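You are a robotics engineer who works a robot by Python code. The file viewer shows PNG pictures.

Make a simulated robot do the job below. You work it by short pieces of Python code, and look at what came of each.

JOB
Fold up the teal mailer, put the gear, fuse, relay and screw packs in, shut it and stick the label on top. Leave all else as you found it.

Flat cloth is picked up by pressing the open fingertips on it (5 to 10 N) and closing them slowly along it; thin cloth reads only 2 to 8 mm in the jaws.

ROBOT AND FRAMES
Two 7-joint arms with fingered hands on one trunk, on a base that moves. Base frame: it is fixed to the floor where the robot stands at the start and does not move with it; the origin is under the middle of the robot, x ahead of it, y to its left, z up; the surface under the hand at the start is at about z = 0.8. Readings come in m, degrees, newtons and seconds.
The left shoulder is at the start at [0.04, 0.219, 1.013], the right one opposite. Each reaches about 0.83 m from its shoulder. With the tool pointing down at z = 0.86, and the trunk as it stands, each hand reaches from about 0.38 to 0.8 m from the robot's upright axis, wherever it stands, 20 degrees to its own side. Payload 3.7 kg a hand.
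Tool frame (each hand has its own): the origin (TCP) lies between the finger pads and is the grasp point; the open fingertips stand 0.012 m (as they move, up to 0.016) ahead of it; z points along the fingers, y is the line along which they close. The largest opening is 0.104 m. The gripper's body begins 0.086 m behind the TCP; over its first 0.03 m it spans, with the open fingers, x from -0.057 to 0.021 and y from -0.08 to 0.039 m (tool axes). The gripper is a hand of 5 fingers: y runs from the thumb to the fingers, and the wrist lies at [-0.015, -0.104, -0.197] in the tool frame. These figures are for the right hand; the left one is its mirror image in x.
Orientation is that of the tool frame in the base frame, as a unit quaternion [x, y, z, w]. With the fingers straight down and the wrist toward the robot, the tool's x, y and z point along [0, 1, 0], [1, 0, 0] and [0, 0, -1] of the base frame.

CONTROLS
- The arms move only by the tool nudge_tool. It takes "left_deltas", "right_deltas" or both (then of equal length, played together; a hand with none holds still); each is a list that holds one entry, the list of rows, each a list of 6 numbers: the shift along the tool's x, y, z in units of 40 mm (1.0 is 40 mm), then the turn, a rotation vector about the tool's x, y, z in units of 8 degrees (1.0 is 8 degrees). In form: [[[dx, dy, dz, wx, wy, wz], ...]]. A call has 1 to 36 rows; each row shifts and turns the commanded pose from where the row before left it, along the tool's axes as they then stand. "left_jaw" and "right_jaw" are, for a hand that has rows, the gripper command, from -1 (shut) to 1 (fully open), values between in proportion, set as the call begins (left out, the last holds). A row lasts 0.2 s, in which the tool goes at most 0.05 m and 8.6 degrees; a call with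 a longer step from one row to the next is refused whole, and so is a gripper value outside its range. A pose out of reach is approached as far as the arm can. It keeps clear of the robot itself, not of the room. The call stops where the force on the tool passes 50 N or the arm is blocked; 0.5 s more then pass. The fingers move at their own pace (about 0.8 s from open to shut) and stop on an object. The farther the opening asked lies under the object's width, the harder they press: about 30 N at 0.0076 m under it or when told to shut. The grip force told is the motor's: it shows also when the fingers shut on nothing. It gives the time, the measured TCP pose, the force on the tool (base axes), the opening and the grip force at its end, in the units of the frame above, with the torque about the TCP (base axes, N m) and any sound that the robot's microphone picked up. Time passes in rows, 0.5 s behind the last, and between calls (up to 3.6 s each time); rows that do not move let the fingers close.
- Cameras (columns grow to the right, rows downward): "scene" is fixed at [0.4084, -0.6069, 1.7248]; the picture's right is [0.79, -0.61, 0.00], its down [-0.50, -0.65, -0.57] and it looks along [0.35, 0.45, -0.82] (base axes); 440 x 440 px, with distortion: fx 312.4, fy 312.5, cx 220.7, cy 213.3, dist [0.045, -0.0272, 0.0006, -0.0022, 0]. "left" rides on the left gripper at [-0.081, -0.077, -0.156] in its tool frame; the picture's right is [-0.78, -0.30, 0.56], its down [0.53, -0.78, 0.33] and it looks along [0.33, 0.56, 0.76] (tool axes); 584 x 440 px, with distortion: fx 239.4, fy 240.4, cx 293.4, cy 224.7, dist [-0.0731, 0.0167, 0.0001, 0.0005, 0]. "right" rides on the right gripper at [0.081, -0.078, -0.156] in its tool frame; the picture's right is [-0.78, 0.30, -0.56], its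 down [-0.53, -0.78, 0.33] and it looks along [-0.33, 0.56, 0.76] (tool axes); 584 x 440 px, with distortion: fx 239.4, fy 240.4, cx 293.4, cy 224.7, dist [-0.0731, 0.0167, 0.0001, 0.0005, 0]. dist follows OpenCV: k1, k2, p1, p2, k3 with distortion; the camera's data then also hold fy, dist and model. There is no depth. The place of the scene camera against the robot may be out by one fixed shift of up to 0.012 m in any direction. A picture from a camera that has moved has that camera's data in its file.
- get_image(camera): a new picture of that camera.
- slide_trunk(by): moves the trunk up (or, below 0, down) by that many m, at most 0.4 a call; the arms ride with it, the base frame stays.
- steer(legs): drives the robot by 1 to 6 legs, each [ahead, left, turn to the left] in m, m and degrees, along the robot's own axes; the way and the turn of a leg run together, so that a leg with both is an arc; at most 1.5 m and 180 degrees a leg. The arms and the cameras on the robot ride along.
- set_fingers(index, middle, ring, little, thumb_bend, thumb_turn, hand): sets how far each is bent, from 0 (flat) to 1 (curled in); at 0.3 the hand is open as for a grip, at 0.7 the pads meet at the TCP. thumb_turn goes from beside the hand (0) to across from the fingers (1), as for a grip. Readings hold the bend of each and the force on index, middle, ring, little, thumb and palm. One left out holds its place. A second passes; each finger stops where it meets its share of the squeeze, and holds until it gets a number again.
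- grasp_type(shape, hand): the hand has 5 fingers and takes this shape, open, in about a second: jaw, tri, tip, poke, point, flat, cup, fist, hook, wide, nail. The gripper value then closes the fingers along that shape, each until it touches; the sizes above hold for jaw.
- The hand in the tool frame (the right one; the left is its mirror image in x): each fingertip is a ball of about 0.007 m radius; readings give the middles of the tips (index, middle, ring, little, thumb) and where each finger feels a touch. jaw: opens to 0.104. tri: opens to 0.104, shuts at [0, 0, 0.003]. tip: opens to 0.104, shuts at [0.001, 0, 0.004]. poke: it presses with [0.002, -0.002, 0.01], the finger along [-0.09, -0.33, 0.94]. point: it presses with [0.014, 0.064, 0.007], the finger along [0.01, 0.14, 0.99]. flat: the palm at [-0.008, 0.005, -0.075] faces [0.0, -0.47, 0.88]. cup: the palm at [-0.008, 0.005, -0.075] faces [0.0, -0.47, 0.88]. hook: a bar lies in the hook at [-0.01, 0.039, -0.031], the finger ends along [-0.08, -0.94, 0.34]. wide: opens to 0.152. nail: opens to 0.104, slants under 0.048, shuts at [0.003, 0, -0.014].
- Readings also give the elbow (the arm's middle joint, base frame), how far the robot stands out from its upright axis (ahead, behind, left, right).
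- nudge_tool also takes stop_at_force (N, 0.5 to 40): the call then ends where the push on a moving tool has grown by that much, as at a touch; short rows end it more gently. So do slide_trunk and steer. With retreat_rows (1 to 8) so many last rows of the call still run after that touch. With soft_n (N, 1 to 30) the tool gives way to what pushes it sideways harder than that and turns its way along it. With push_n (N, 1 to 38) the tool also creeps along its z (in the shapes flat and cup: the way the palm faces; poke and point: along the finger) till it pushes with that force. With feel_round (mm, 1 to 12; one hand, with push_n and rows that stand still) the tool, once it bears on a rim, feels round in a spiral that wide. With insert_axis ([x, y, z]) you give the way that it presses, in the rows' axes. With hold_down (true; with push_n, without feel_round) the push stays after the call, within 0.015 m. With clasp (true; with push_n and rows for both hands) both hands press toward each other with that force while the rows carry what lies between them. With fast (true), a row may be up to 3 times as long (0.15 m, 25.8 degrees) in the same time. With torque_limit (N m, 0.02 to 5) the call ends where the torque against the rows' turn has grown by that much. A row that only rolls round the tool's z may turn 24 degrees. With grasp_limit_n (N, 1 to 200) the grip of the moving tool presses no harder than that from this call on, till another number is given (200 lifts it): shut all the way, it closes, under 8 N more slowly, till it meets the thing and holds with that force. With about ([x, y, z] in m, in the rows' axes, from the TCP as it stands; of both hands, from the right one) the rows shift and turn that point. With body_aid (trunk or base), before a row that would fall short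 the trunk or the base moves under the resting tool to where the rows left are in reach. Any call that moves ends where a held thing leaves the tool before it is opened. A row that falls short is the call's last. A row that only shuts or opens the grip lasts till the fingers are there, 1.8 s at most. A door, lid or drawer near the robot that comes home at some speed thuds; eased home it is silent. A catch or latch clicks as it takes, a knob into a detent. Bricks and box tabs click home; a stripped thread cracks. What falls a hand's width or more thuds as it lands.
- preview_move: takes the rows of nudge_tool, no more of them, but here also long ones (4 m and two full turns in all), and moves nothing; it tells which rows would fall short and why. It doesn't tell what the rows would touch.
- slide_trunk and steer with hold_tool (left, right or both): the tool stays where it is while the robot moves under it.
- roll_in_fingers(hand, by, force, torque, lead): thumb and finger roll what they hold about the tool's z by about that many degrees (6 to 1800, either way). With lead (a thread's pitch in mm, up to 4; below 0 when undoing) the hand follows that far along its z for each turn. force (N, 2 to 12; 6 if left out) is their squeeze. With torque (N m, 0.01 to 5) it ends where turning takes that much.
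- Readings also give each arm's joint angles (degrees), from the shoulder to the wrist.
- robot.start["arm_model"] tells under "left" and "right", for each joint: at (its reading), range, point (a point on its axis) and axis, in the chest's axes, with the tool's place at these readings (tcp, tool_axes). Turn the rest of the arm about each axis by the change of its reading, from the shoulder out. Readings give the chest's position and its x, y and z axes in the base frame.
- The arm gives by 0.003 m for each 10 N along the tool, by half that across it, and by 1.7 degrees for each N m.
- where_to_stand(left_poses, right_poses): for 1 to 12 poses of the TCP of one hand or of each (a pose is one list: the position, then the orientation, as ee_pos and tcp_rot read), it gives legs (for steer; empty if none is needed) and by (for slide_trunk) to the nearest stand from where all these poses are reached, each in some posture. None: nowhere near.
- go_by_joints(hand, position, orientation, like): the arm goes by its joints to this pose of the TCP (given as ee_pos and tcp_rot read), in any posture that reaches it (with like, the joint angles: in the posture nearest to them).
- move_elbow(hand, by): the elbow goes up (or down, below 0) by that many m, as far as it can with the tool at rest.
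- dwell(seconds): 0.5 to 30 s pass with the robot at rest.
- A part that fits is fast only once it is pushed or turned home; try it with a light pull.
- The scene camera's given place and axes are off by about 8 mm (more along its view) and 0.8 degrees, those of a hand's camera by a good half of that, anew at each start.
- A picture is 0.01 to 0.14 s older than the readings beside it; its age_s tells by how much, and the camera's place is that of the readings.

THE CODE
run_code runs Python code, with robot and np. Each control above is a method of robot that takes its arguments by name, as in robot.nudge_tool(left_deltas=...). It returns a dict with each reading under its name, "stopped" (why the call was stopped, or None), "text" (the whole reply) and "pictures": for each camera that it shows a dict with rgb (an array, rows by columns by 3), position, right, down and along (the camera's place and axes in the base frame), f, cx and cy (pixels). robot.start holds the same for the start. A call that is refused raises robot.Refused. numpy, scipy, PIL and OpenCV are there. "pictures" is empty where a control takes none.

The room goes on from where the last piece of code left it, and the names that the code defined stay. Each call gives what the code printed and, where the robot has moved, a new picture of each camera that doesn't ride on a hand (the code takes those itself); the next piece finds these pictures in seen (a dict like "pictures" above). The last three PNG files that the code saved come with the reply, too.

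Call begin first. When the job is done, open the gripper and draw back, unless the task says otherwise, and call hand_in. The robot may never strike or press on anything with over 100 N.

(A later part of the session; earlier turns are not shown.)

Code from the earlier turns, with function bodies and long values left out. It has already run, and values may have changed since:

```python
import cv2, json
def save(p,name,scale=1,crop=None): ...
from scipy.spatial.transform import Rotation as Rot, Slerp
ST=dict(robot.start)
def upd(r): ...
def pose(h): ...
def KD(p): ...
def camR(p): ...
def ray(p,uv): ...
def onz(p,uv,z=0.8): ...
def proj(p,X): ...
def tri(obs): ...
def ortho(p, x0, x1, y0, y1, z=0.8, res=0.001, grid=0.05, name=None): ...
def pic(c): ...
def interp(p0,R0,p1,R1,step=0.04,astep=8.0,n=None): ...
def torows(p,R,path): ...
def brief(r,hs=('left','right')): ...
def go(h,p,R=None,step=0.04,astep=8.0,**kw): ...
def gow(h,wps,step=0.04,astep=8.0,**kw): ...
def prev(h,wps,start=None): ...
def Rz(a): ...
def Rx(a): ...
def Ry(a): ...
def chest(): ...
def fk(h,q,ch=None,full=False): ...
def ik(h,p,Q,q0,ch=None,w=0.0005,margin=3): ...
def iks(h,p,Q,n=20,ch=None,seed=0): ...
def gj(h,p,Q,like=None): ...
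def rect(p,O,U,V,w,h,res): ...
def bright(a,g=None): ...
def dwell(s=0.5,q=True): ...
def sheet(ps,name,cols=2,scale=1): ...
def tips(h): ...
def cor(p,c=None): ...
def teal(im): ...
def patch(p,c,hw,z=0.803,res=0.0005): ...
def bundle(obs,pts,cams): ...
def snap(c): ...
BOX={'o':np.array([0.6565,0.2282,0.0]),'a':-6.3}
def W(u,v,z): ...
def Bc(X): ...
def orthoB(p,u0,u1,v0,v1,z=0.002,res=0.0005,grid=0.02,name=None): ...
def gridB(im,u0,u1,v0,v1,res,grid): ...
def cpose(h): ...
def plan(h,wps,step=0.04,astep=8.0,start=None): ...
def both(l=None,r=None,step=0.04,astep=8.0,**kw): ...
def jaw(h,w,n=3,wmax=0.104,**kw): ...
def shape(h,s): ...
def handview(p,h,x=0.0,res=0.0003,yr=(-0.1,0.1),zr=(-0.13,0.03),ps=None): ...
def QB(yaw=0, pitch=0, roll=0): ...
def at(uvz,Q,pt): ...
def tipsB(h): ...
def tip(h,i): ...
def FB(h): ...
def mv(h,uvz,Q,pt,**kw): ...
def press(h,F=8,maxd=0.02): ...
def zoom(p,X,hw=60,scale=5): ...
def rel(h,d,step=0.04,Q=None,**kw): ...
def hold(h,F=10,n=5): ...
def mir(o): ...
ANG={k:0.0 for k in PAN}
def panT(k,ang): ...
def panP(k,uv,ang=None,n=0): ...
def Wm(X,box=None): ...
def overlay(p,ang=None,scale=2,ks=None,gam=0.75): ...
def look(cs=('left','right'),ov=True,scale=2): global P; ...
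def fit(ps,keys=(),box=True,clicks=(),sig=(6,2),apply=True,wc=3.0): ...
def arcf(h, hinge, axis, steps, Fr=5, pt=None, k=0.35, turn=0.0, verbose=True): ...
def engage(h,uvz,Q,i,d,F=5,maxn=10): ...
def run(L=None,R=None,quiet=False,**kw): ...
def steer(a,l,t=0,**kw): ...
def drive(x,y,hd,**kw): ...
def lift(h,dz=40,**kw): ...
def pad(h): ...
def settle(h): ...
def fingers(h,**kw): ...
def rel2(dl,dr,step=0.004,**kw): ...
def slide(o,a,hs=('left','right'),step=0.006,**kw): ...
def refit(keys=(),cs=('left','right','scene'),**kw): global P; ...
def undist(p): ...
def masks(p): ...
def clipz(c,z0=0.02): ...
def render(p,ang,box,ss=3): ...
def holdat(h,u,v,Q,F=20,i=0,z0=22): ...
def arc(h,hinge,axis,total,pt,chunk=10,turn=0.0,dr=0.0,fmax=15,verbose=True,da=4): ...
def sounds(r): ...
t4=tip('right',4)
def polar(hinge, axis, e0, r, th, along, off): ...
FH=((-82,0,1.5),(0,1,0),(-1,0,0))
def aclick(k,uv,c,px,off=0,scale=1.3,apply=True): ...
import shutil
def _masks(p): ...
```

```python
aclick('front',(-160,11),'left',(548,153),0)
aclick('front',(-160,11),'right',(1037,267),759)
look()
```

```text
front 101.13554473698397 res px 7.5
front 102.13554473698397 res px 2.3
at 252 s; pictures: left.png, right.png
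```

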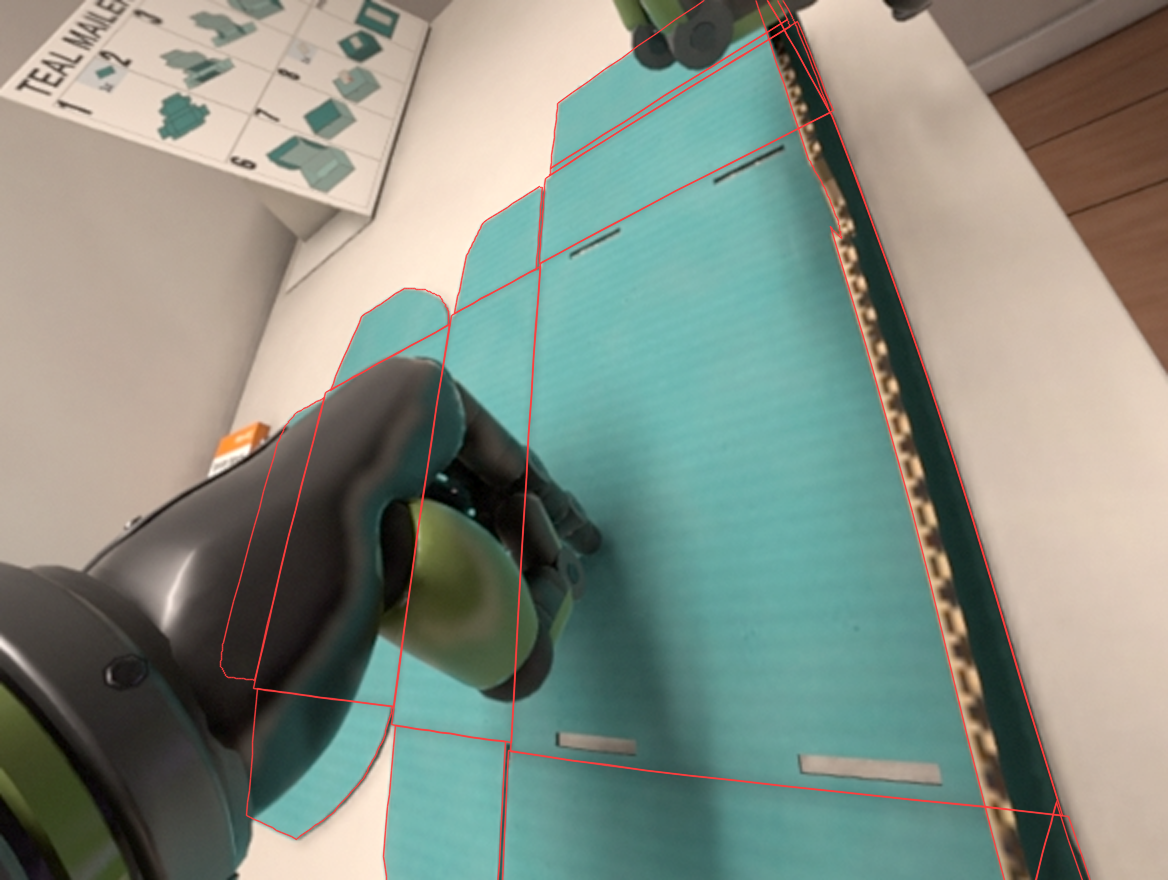

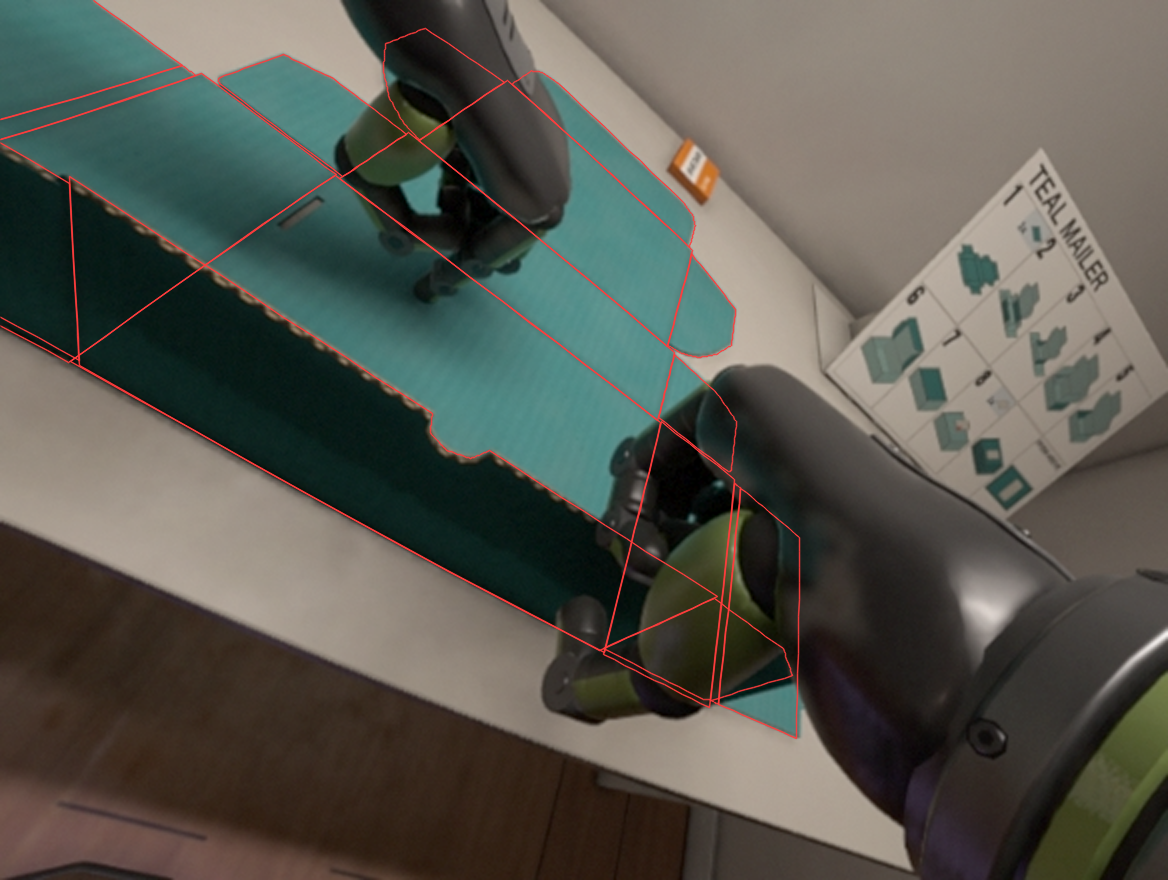

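```python
rel('right',(-10,0,40),quiet=True)
shape('right','nail'); jaw('right',0.045,n=5,quiet=True); settle('right'); print(ST['right_fingertips'])
t0=tip('right',0); QR=QB(0,0)
c=polar(*FH,68,101,(0,-65,0),-16)
gow('right',[at(c+[0,0,40],QR,t0),at(c,QR,t0)+(0.01,)])
arc('right',FH[0],FH[1],-48,t0,chunk=12,turn=0.3)
print(tipsB('right')[0]); dwell(2)
arc('right',FH[0],FH[1],40,t0,chunk=40,turn=0.3)
ANG['front']=90; refit()
```

```text
[[0.001, 0.0301, -0.0132], [-0.009, -0.0038, -0.0481], [-0.0251, -0.0077, -0.0555], [-0.0367, -0.008, -0.0618], [0.001, -0.0302, -0.0153]]
t=258.9 stop=None
  r p=[ 0.4789 -0.0251  0.8552] F=[-0.3, 0.4, 0.2] w=0.0446 ff=[0.0, 0.1, 0.0, 0.0, 0.0, 0.0]
  err right [-0.0009 -0.0006  0.0022] 0.6 [ 84.  28. -75. 101.  52. -90.  69.]
+-12 [-67. -65.  70.] Fr -0.1 Ft 0.2 [0.2, 0.0, 0.0, 0.1, 0.1, 0.0] oth [ 2.8 -4.7 20.4] err 4  
+-24 [-82. -65.  71.] Fr 0.5 Ft 0.9 [0.4, 0.1, 0.0, 0.0, 0.1, 0.0] oth [ 2.6 -5.6 16. ] err 5  
+-36 [-96. -65.  70.] Fr 0.1 Ft 1.6 [1.3, 0.0, 0.1, 0.0, 0.0, 0.0] oth [ 3.2 -4.5 18.5] err 4  
+-48 [-110.  -65.   65.] Fr -0.1 Ft 1.0 [1.5, 0.1, 0.1, 0.0, 0.0, 0.1] oth [ 2.9 -4.9 19. ] err 4  
[-111.2  -64.    70. ]
+40 [-62. -65.  69.] Fr -0.4 Ft -0.7 [0.1, 0.1, 0.0, 0.0, 0.0, 0.0] oth [ 2.6 -2.1 20. ] err 4  
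fit [0.545  0.0466] 3.28 {} cost 1215.5
at 268 s; pictures: scene, a.png
```

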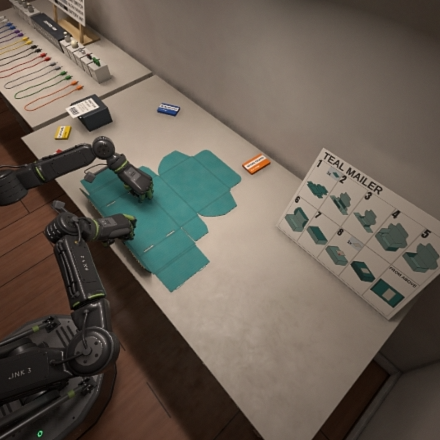

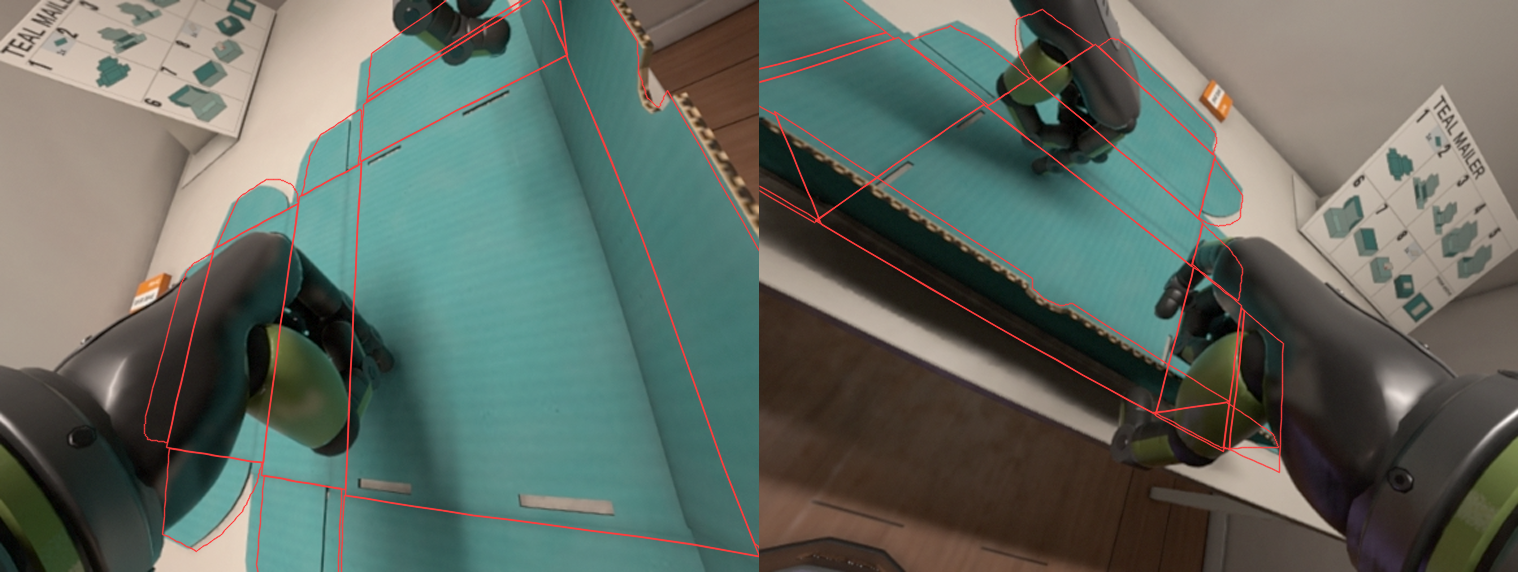

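```python
BOX['o']=np.array([0.5587,0.0467,0]);BOX['a']=3.7; ANG['front']=78
refit(['front'])
```

```text
fit [0.5589 0.048 ] 3.57 {'front': np.float64(79.0)} cost 401.7
at 268 s; pictures: a.png
```

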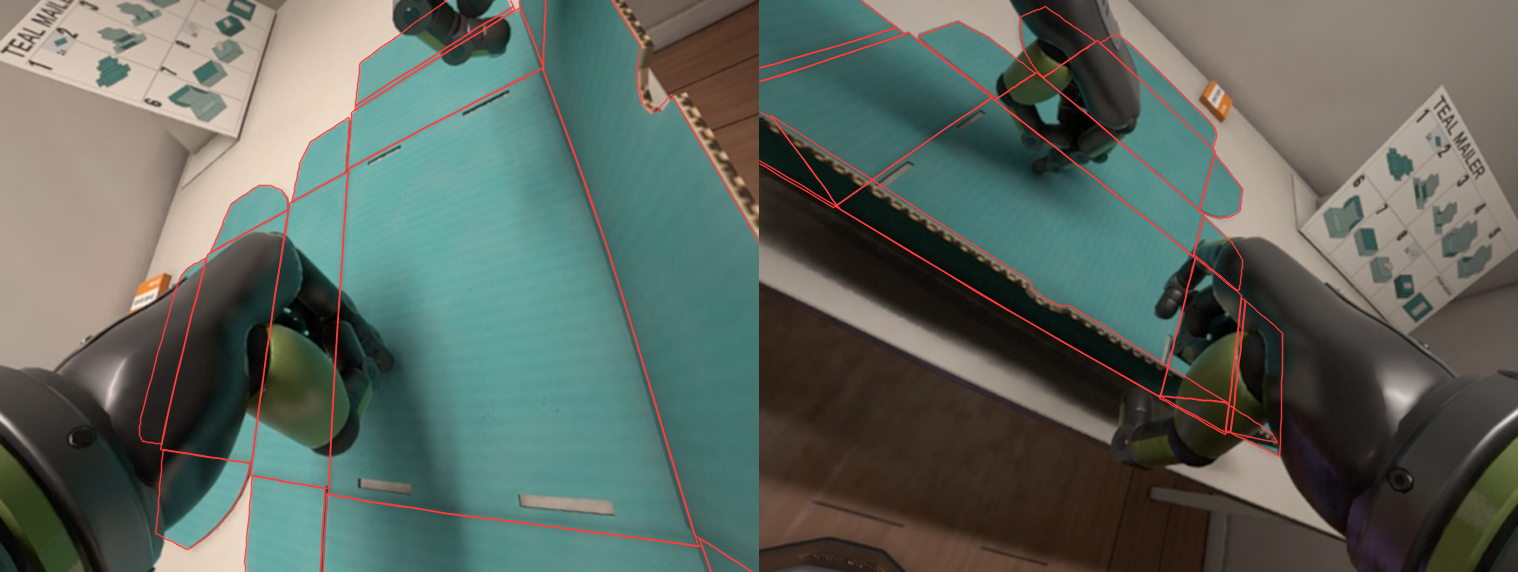

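```python
t4=tip('right',4)
mv('right',polar(*FH,69,72,(0,-65,0),9),QB(0,-8),t4,step=0.01,quiet=True)
arc('right',FH[0],FH[1],55,t4,chunk=30,turn=0.3); dwell(2)
ANG['front']=123; refit(['front']); shutil.copy('a.png','b.png')
arc('right',FH[0],FH[1],-44,t4,chunk=60,turn=0.3); dwell(2)
ANG['front']=90; refit(['front'])
```

```text
+28 [-79. -65.  71.] Fr 0.5 Ft -0.5 [0.0, 0.0, 0.0, 0.0, 1.0, 0.1] oth [-4.5  0.9 23. ] err 4  
+55 [-48. -65.  62.] Fr -1.2 Ft -3.3 [0.0, 0.0, 0.0, 0.1, 2.8, 0.0] oth [-6.3  7.6 24.5] err 6  
fit [0.5646 0.0429] 4.52 {'front': np.float64(120.0)} cost 753.9
+-44 [-104.  -59.   64.] Fr 0.4 Ft 0.3 [0.1, 0.0, 0.0, 0.0, 0.0, 0.1] oth [-3.2  3.9 22.8] err 6  
fit [0.5653 0.0427] 4.67 {'front': np.float64(92.0)} cost 420.5
at 280 s; pictures: scene, b.png, a.png
```

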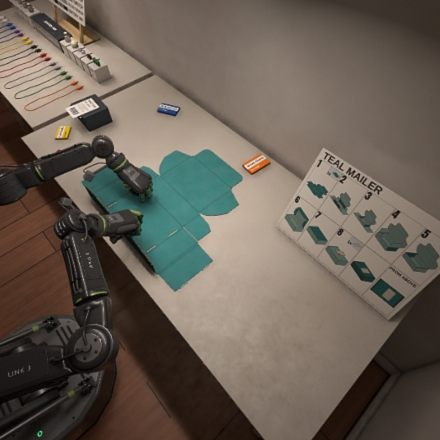

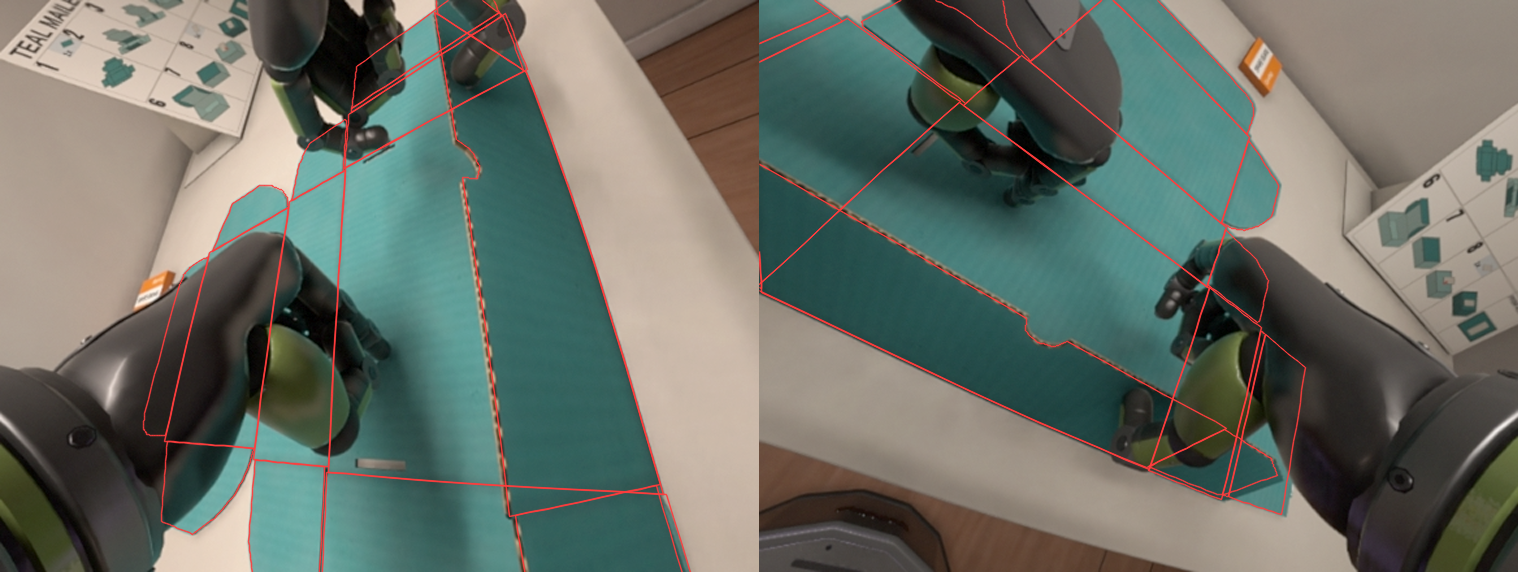

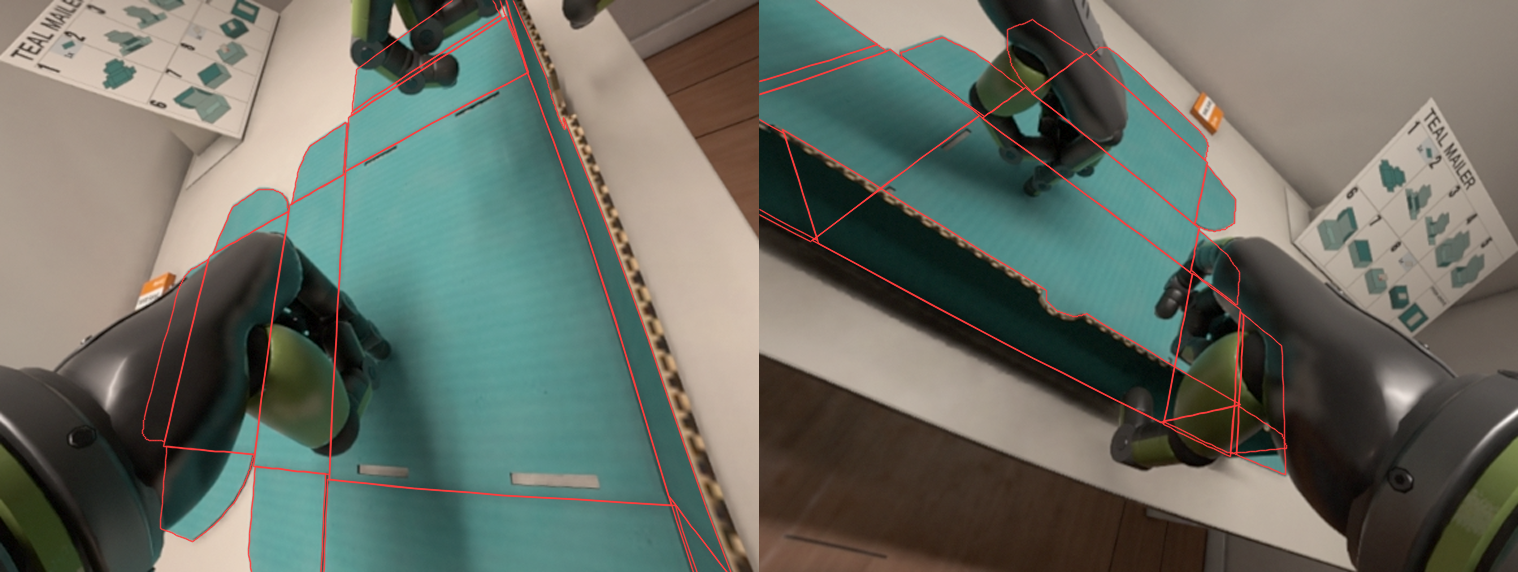

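```python
ANG['front']=91
rel('right',(0,0,60),quiet=True); lift('left',25); lift('left',90)
both(at((0,90,130),QB(-60),tip('left',0)),at((-30,-170,140),QB(0),tip('right',0)),quiet=True)
ch=(chest()[0]+[0.22,0.02,0],chest()[1])
for h,t in(('left',at((25,10,10),QB(-65),tip('left',0))),('right',at((315,-150,8),QB(-15,7),tip('right',0))),('right',at((240,-150,165),QB(-15,7),tip('right',0))),('right',at((-60,-150,170),QB(-15,7),tip('right',0)))):
    q,e=ik(h,*t,ST[h+'_joint angles'],ch); print(h,q.round(),round(e,4),fk(h,q,ch,True)[2][3])
```

```text
left [ 69.  30. -64. 110.  71. -73.   8.] 0.0 [0.4344 0.406  0.9195]
right [ 84.  14. -76.  45.  55. -74.  47.] 0.0 [ 0.5288 -0.2278  0.9861]
right [ 97.  23. -71.  69.  62. -96.  54.] 0.0 [ 0.5175 -0.2802  1.0543]
right [ 109.   45.  -69.  137.   95. -112.  104.] 0.0 [ 0.4528 -0.3881  1.0968]
at 284 s; pictures: scene
```

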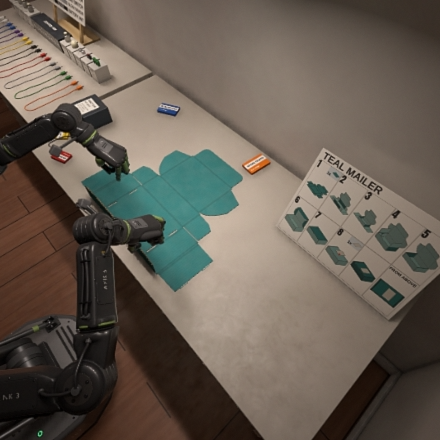

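```python
drive(0.14,0.02,4.5)
both(at((25,15,110),QB(-65),tip('left',0)),at((325,-152,60),QB(-17,7),tip('right',0)))
refit()
holdat('left',25,15,QB(-65),20,z0=30)
d=np.array([-0.95,0.31,0])
ptn=engage('right',(300-d[0]*15,-150-d[1]*15,13),QB(-17,7),0,d,F=3.5)
sheet([zoom(snap('right'),tips('right')[0],50,6)],'b.png',1)
```

```text
base [0.1432, 0.0102, 4.3] None
t=288.2 stop=None
  l p=[0.5913 0.06   0.913 ] F=[0.7, 0.3, -0.3] w=0.0001 ff=[0.0, 0.1, 0.0, 0.1, 0.0, 0.0]
  r p=[ 0.8712 -0.0768  0.8541] F=[-0.6, 0.5, 0.1] w=0.0449 ff=[0.1, 0.1, 0.0, 0.1, 0.1, 0.1]
  err left [ 0.0001 -0.0005 -0.001 ] 0.3 [ 83.  29. -62. 105.  84. -79.   9.]
  err right [ 0.0002 -0.0001  0.003 ] 0.2 [ 91.   3. -72.  24.  56. -74.  38.]
fit [0.567  0.0422] 4.25 {} cost 1185.1
press left True [0.5 0.3 1.4] [1.0, 0.0, 0.0, 0.1, 0.0, 0.1]
hold [26.9 12.9 10.7] [ 0.2 -4.5 19.1]
press right True [-0.3 -1.3  0.8] [1.2, 0.0, 0.0, 0.0, 0.1, 0.0]
engaged 8 [ 301.1 -149.2    6.7] [ 4.5 -1.   2.9] [5.4, 0.0, 0.1, 0.0, 0.0, 0.0]
at 302 s; pictures: scene, a.png, b.png
```

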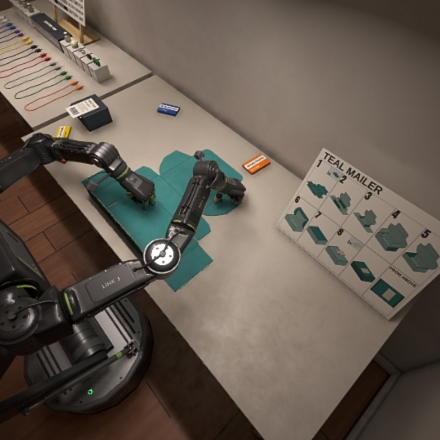

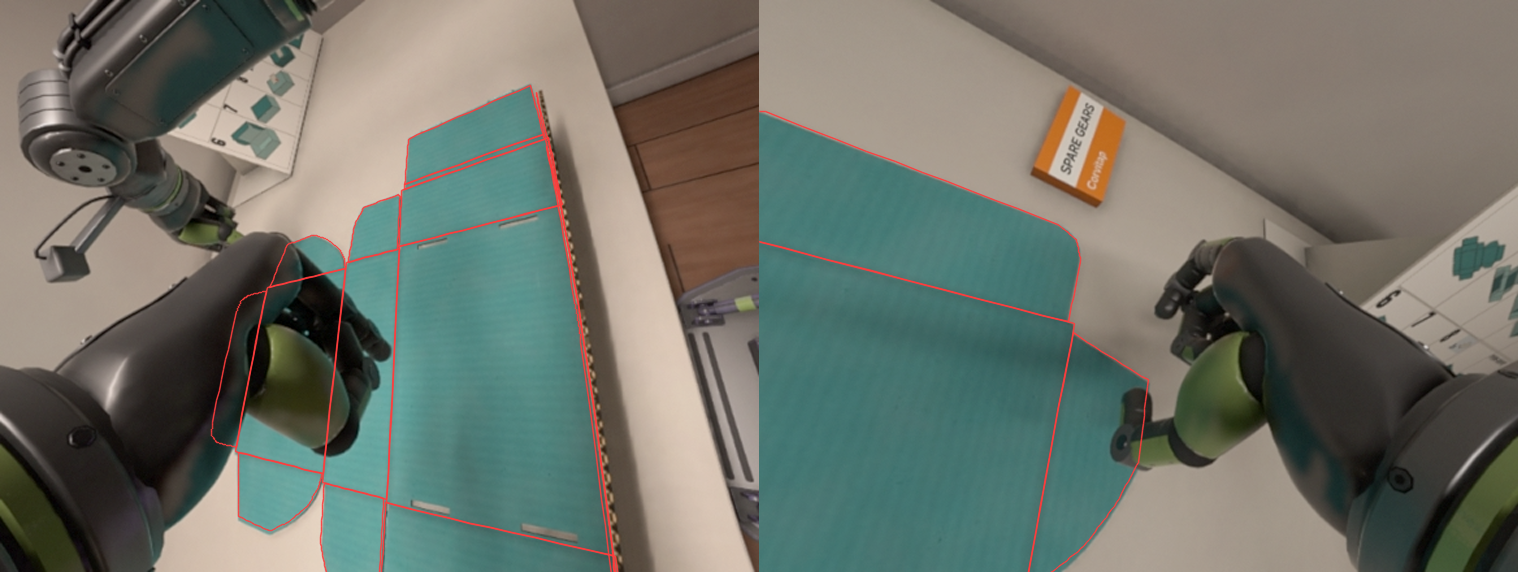

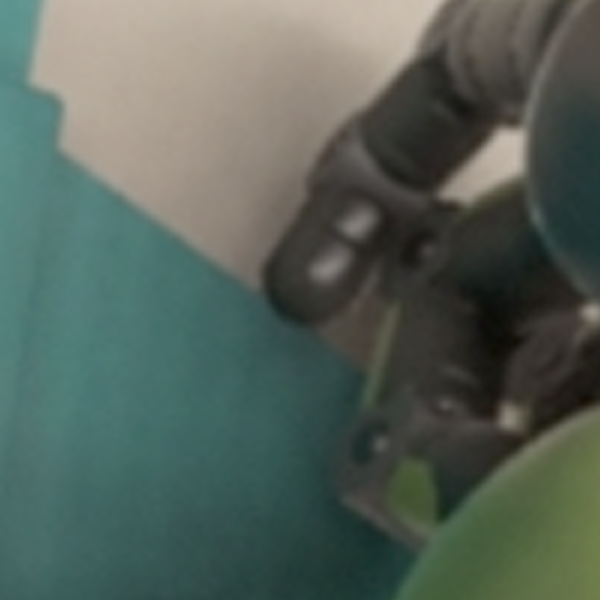

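```python
def arcf(h,hinge,axis,steps,Fr=5,pt=None,k=0.35,turn=0.0,verbose=True,maxout=0.3,maxin=2.0,lin=8):
    hinge=np.array(hinge,float); axis=np.array(axis,float); pt=np.array(pt)
    for d in steps:
        p,Q=cpose(h); X=Bc(p+Q.apply(pt))*1000; rv=X-hinge; ax=axis*(rv@axis); rv=rv-ax; rr=np.linalg.norm(rv); er=rv/rr
        F=FB(h); dr=np.clip(k*(F@er-Fr),-maxin,maxout)
        path=[]; n=max(1,int(np.ceil(np.radians(abs(d))*rr/lin)),int(np.ceil(abs(d*turn)/6)))
        for j in range(1,n+1):
            Rj=Rot.from_rotvec(axis*np.radians(d*j/n)); Xn=hinge+ax+Rj.apply(er)*(rr+dr*min(1,2*j/n))
            Qj=Rot.from_rotvec(Rz(BOX['a']).apply(axis)*np.radians(turn*d*j/n))*Q
            path.append(at(Xn,Qj,pt))
        r=run(**{'L' if h=='left' else 'R':path},quiet=True)
        er=Rj.apply(er); F=FB(h); et=np.cross(axis,er)
        if verbose: print('pt',Xn.round(1),'r %.1f ang %.0f'%(rr+dr,np.degrees(np.arctan2(er[2],np.hypot(er[0],er[1])))),'Fr %.1f Ft %.1f'%(F@er,F@et),'ff',max(ST[h+'_finger forces']),r['stopped'] or '')
        if r['stopped'] or max(ST[h+'_finger forces'])<0.35: print('LOST'); return False
    return True
BH=((82,0,1.5),(0,-1,0),(1,0,0))
ok=arcf('right',BH[0],BH[1],[1.5,1.5,2,2,2,3,3],Fr=4.5,pt=ptn,turn=-1.3,k=0.6)
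if ok: ok=arcf('right',BH[0],BH[1],[3,3,3,3,4,4,4],Fr=4,pt=ptn,turn=0,k=0.6,maxin=3)
look(('left','right'))
```

```text
pt [ 296.1 -150.8    4.7] r 214.1 ang 1 Fr 4.4 Ft 0.8 ff 5.5 
pt [ 295.9 -150.8   10.3] r 214.1 ang 2 Fr 5.1 Ft -0.7 ff 6.1 
pt [ 295.8 -150.8   17.8] r 214.4 ang 4 Fr 7.3 Ft 0.2 ff 7.9 
pt [ 295.4 -150.8   25.3] r 214.7 ang 6 Fr 6.3 Ft -0.1 ff 7.1 
pt [ 294.7 -150.8   32.8] r 215.0 ang 8 Fr 7.7 Ft -1.3 ff 8.2 
pt [ 293.6 -150.7   33.6] r 214.0 ang 9 Fr 9.8 Ft -0.9 ff 9.4 
pt [ 293.2 -150.9   34.3] r 213.8 ang 9 Fr 9.1 Ft -1.5 ff 9.6 
pt [ 293.4 -151.5   34.1] r 213.9 ang 9 Fr 10.5 Ft -1.0 ff 10.3 
pt [ 290.1 -150.7   46.4] r 212.9 ang 12 Fr 10.1 Ft -0.6 ff 9.8 
pt [ 288.9 -151.7   57.4] r 214.3 ang 15 Fr 8.3 Ft -0.7 ff 8.7 
pt [ 287.  -152.3   67.3] r 215.3 ang 18 Fr 5.5 Ft -1.0 ff 6.4 
pt [ 281.2 -152.7   82.1] r 214.9 ang 22 Fr 0.2 Ft 0.2 ff 0.1 
LOST
at 312 s; pictures: scene, left.png, right.png
```

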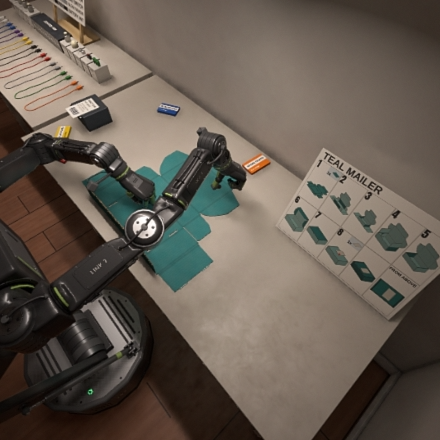

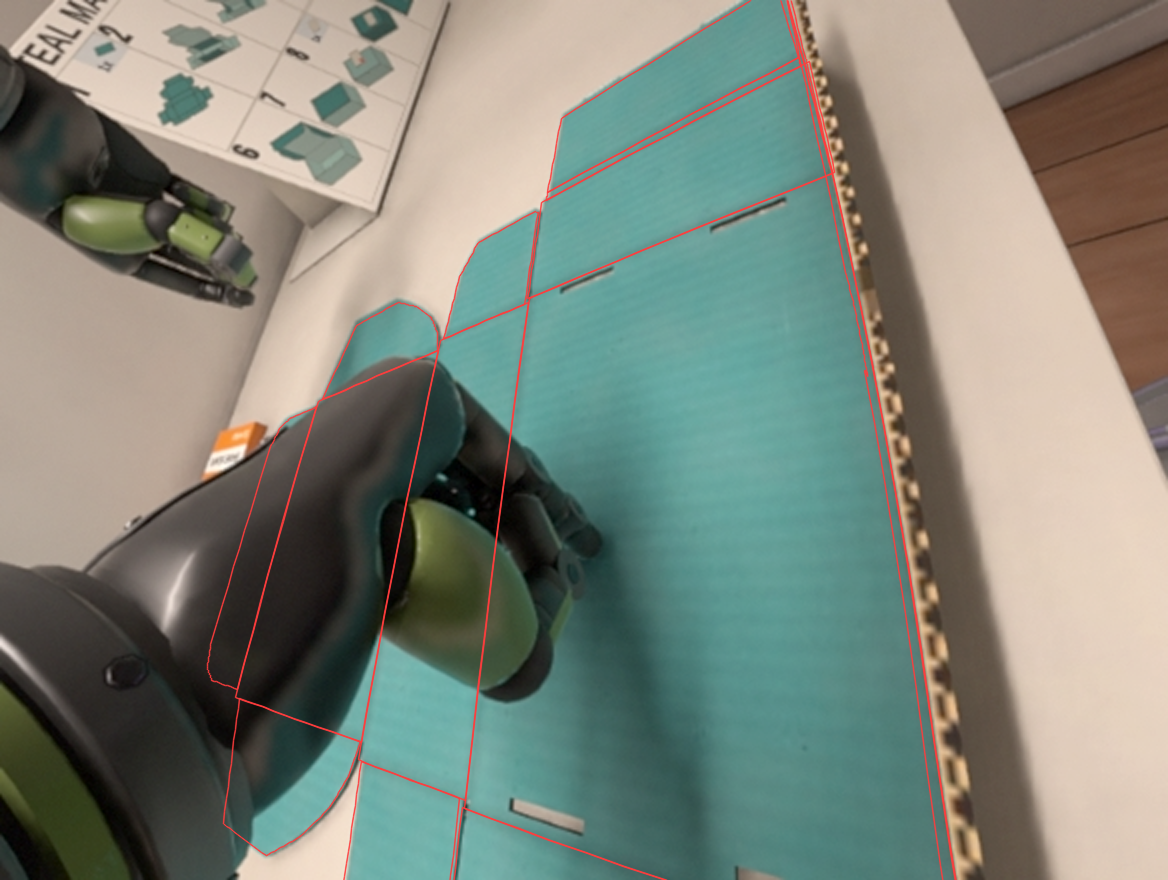

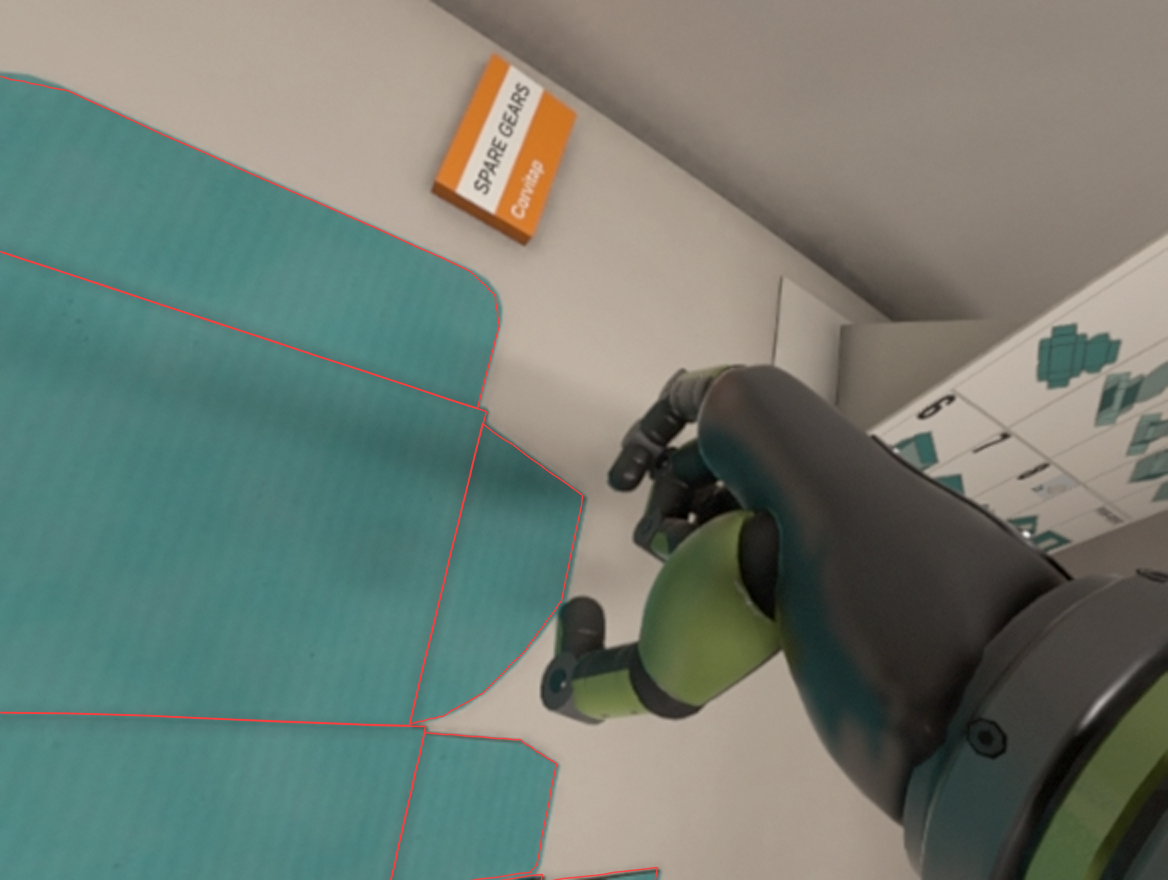

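```python
lift('left',25); lift('left',80); rel('right',(-60,0,20),quiet=True)
drive(0.195,0.01,4.5)
both(at((25,15,110),QB(-65),tip('left',0)),at((325,-152,60),QB(-17,7),tip('right',0)))
refit()
holdat('left',25,15,QB(-65),20,z0=30)
ptn=engage('right',(300-d[0]*15,-150-d[1]*15,13),QB(-17,7),0,d,F=5)
ok=arcf('right',BH[0],BH[1],[1.5,1.5]+[2]*16,Fr=7,pt=ptn,turn=0,k=0.6,maxin=3,maxout=0.0)
```

```text
base [0.1893, 0.0137, 4.6] None
t=317.9 stop=None
  l p=[0.5939 0.0588 0.9139] F=[-0.2, 0.4, -0.8] w=0.0001 ff=[0.0, 0.0, 0.1, 0.0, 0.0, 0.0]
  r p=[ 0.8717 -0.0773  0.8508] F=[-0.8, 0.6, 0.1] w=0.0448 ff=[0.1, 0.1, 0.1, 0.0, 0.0, 0.0]
  err left [ 0.0008 -0.0024 -0.0001] 0.4 [ 81.  31. -59. 116.  83. -81.  16.]
  err right [0.0002 0.0019 0.0002] 0.2 [ 84.  16. -65.  57.  48. -87.  51.]
fit [0.5683 0.0394] 4.25 {} cost 1493.5
press left True [ 0.5 -0.3 -0.1] [0.4, 0.0, 0.0, 0.0, 0.0, 0.1]
hold [22.6 16.   9.9] [-1.  -4.  19.2]
press right True [-0.9 -0.4  0.5] [0.4, 0.0, 0.1, 0.0, 0.1, 0.0]
engaged 9 [ 301.5 -150.1    7.5] [3.4 0.5 2.1] [3.1, 0.1, 0.0, 0.0, 0.0, 0.0]
pt [ 293.9 -148.6    7.8] r 212.0 ang 2 Fr 3.7 Ft -0.0 ff 3.9 
pt [ 291.7 -148.6   13.3] r 210.0 ang 3 Fr 6.0 Ft -0.1 ff 5.8 
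pt [ 290.5 -148.6   20.5] r 209.4 ang 5 Fr 6.6 Ft -0.1 ff 7.1 
pt [ 289.5 -148.6   27.8] r 209.2 ang 7 Fr 8.0 Ft 0.0 ff 8.4 
pt [ 288.5 -148.6   35. ] r 209.2 ang 9 Fr 8.1 Ft 0.1 ff 8.4 
pt [ 287.2 -148.6   42.2] r 209.2 ang 11 Fr 7.7 Ft -0.4 ff 8.5 
pt [ 285.6 -148.6   49.3] r 209.2 ang 13 Fr 7.7 Ft -1.8 ff 8.6 
pt [ 283.8 -148.6   56.4] r 209.2 ang 15 Fr 7.9 Ft -1.4 ff 8.5 
pt [ 281.8 -148.6   63.4] r 209.2 ang 17 Fr 6.9 Ft -0.9 ff 8.3 
pt [ 279.5 -148.6   70.3] r 209.1 ang 19 Fr 7.5 Ft -0.8 ff 8.7 
pt [ 277.  -148.6   77.2] r 209.1 ang 21 Fr 6.0 Ft -1.8 ff 7.6 
pt [ 273.6 -148.6   83.7] r 208.5 ang 23 Fr 5.0 Ft -1.2 ff 6.4 
pt [ 269.6 -148.6   89.8] r 207.3 ang 25 Fr -0.3 Ft -0.1 ff 0.1 
LOST
at 340 s; pictures: scene, a.png
```

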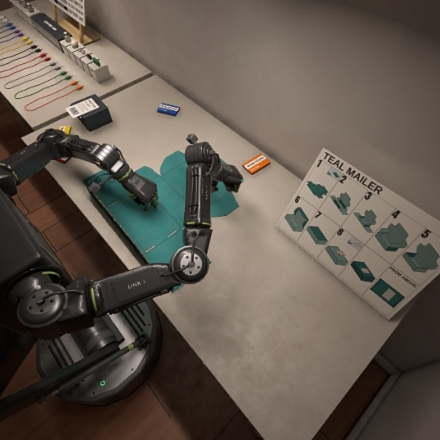

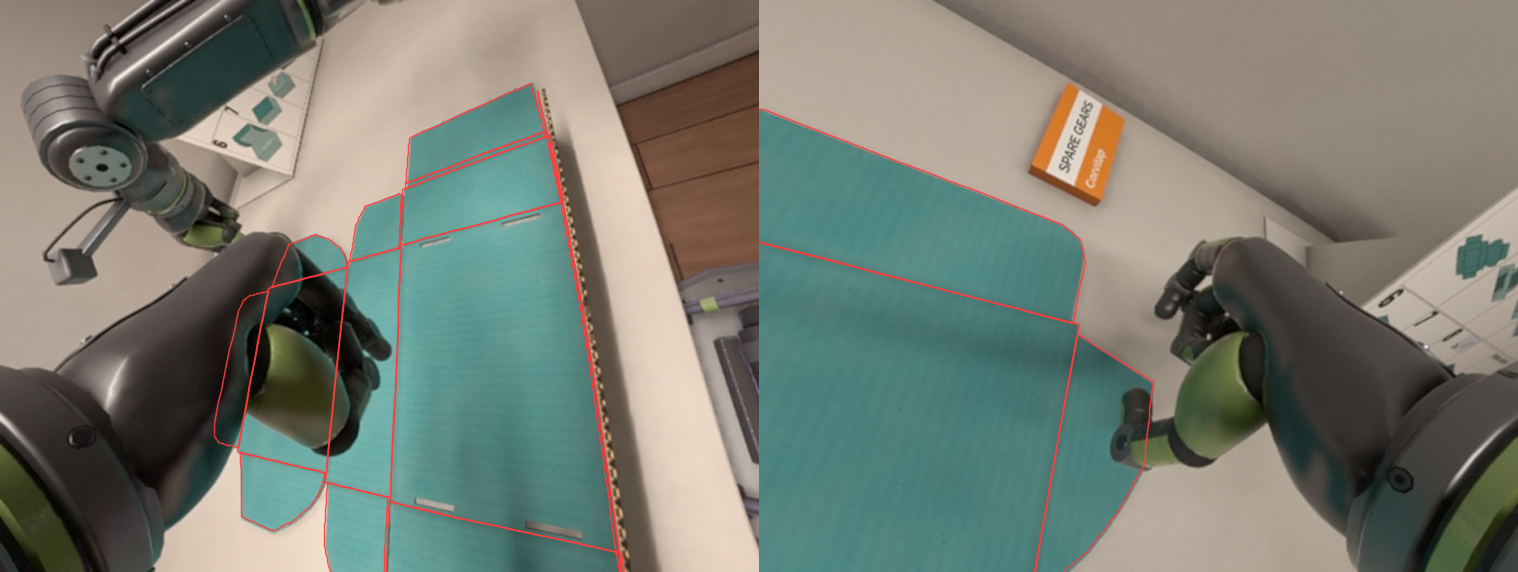

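```python
refit(['front','back','lid','lfR'])
look()
```

```text
fit [0.5622 0.0411] 3.56 {'front': np.float64(100.4), 'back': np.float64(-0.3), 'lid': np.float64(1.6), 'lfR': np.float64(-1.2)} cost 711.2
at 340 s; pictures: a.png, left.png, right.png
```

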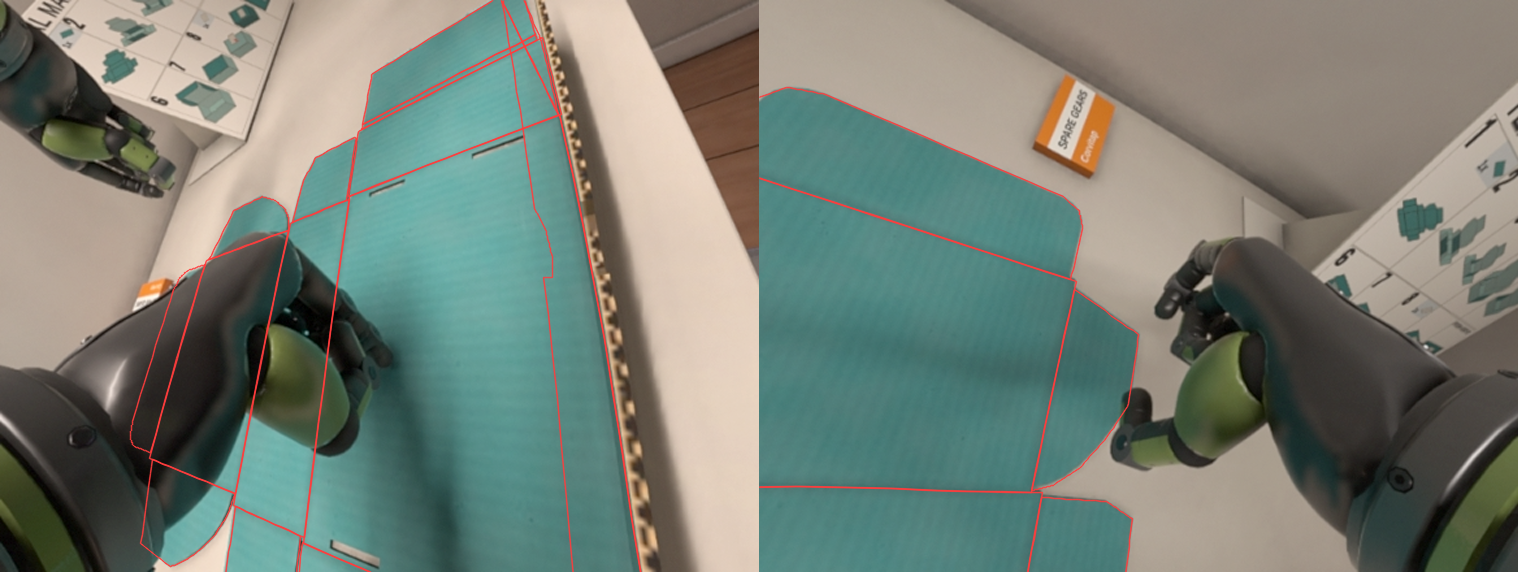

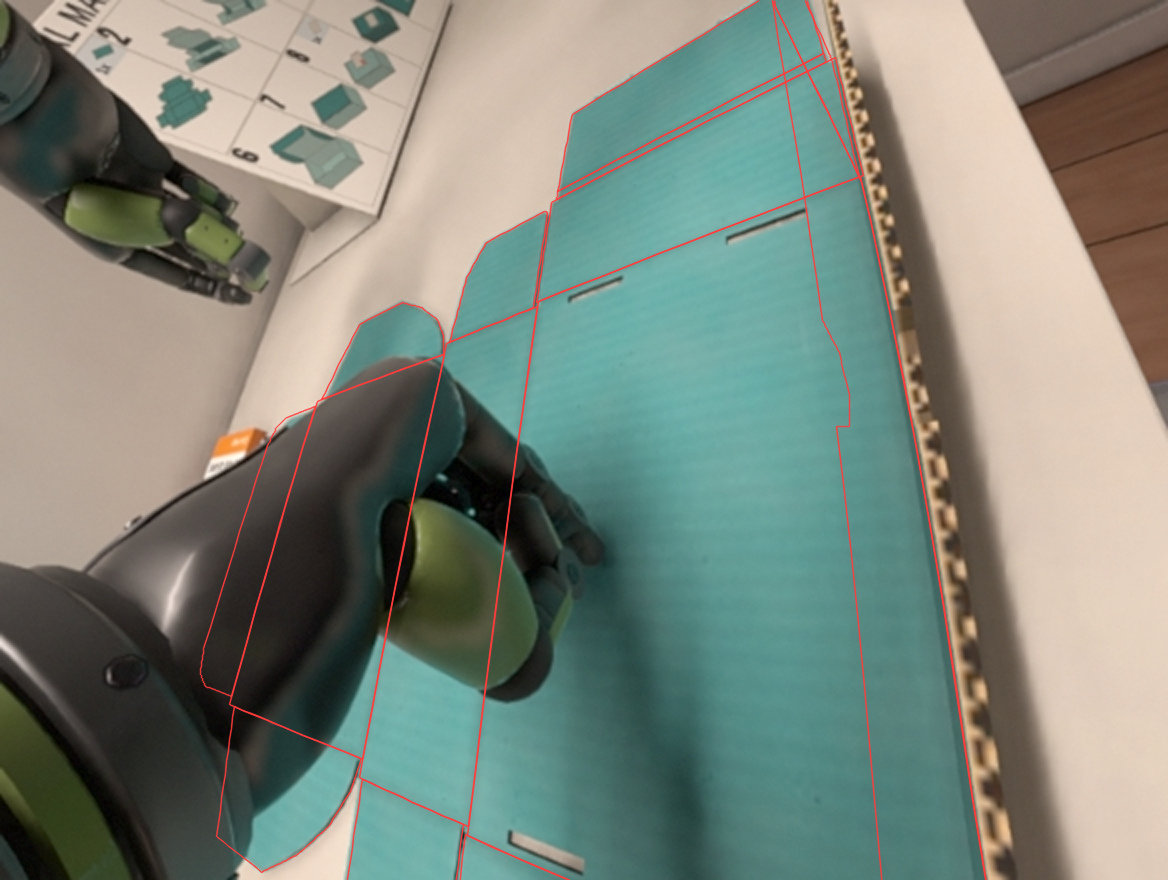

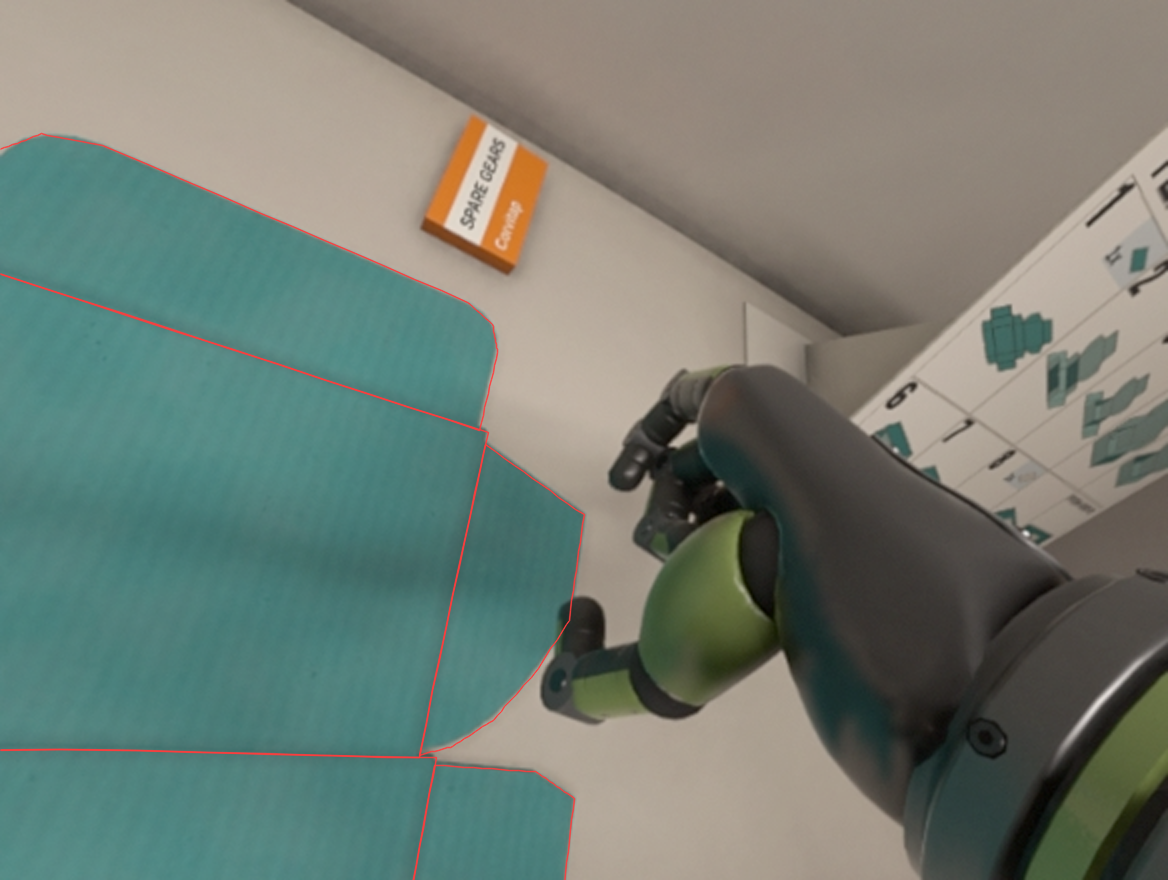

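```python
ANG.update(front=88,back=0,lid=0,lfR=0); fit(P.values())
mv('right',(322,-145,40),QB(-12,7),tip('right',0),quiet=True)
d=np.array([-0.95,0.31,0])
ptn=engage('right',(305-d[0]*12,-137-d[1]*12,13),QB(-12,7),0,d,F=5.5,maxn=14)
p,Q=cpose('right'); X=Bc(p+Q.apply(ptn))*1000; r0=np.hypot(X[0]-82,X[2]-1.5); a0=np.degrees(np.arctan2(X[2]-1.5,X[0]-82))
path=[]
for th in [1.5,3.5,6,9,13,17,22,27,32,37,42,47,52]:
    rr=r0-np.interp(th,[0,4,15,30,52],[0,0.7,1.5,5,8])
    path.append(at((82+rr*np.cos(np.radians(th+a0)),X[1],1.5+rr*np.sin(np.radians(th+a0))),Q,ptn))
r=run(R=path)
look()
```

```text
fit [0.5673 0.044 ] 3.1 {} cost 582.1
press right True [-0.6  0.4  1. ] [1.0, 0.0, 0.0, 0.0, 0.0, 0.0]
engaged 11 [ 301.6 -134.4    7.7] [ 6.  -2.3  2.8] [6.8, 0.0, 0.0, 0.0, 0.0, 0.0]
t=355.1 stop=None
  r p=[ 0.7574 -0.0758  0.9585] F=[0.3, 0.0, 0.4] w=0.0454 ff=[0.0, 0.0, 0.0, 0.1, 0.1, 0.0]
  err right [0.0007 0.0009 0.0026] 0.2 [  89.   26.  -61.   88.   58. -107.   62.]
at 355 s; pictures: scene, left.png, right.png
```

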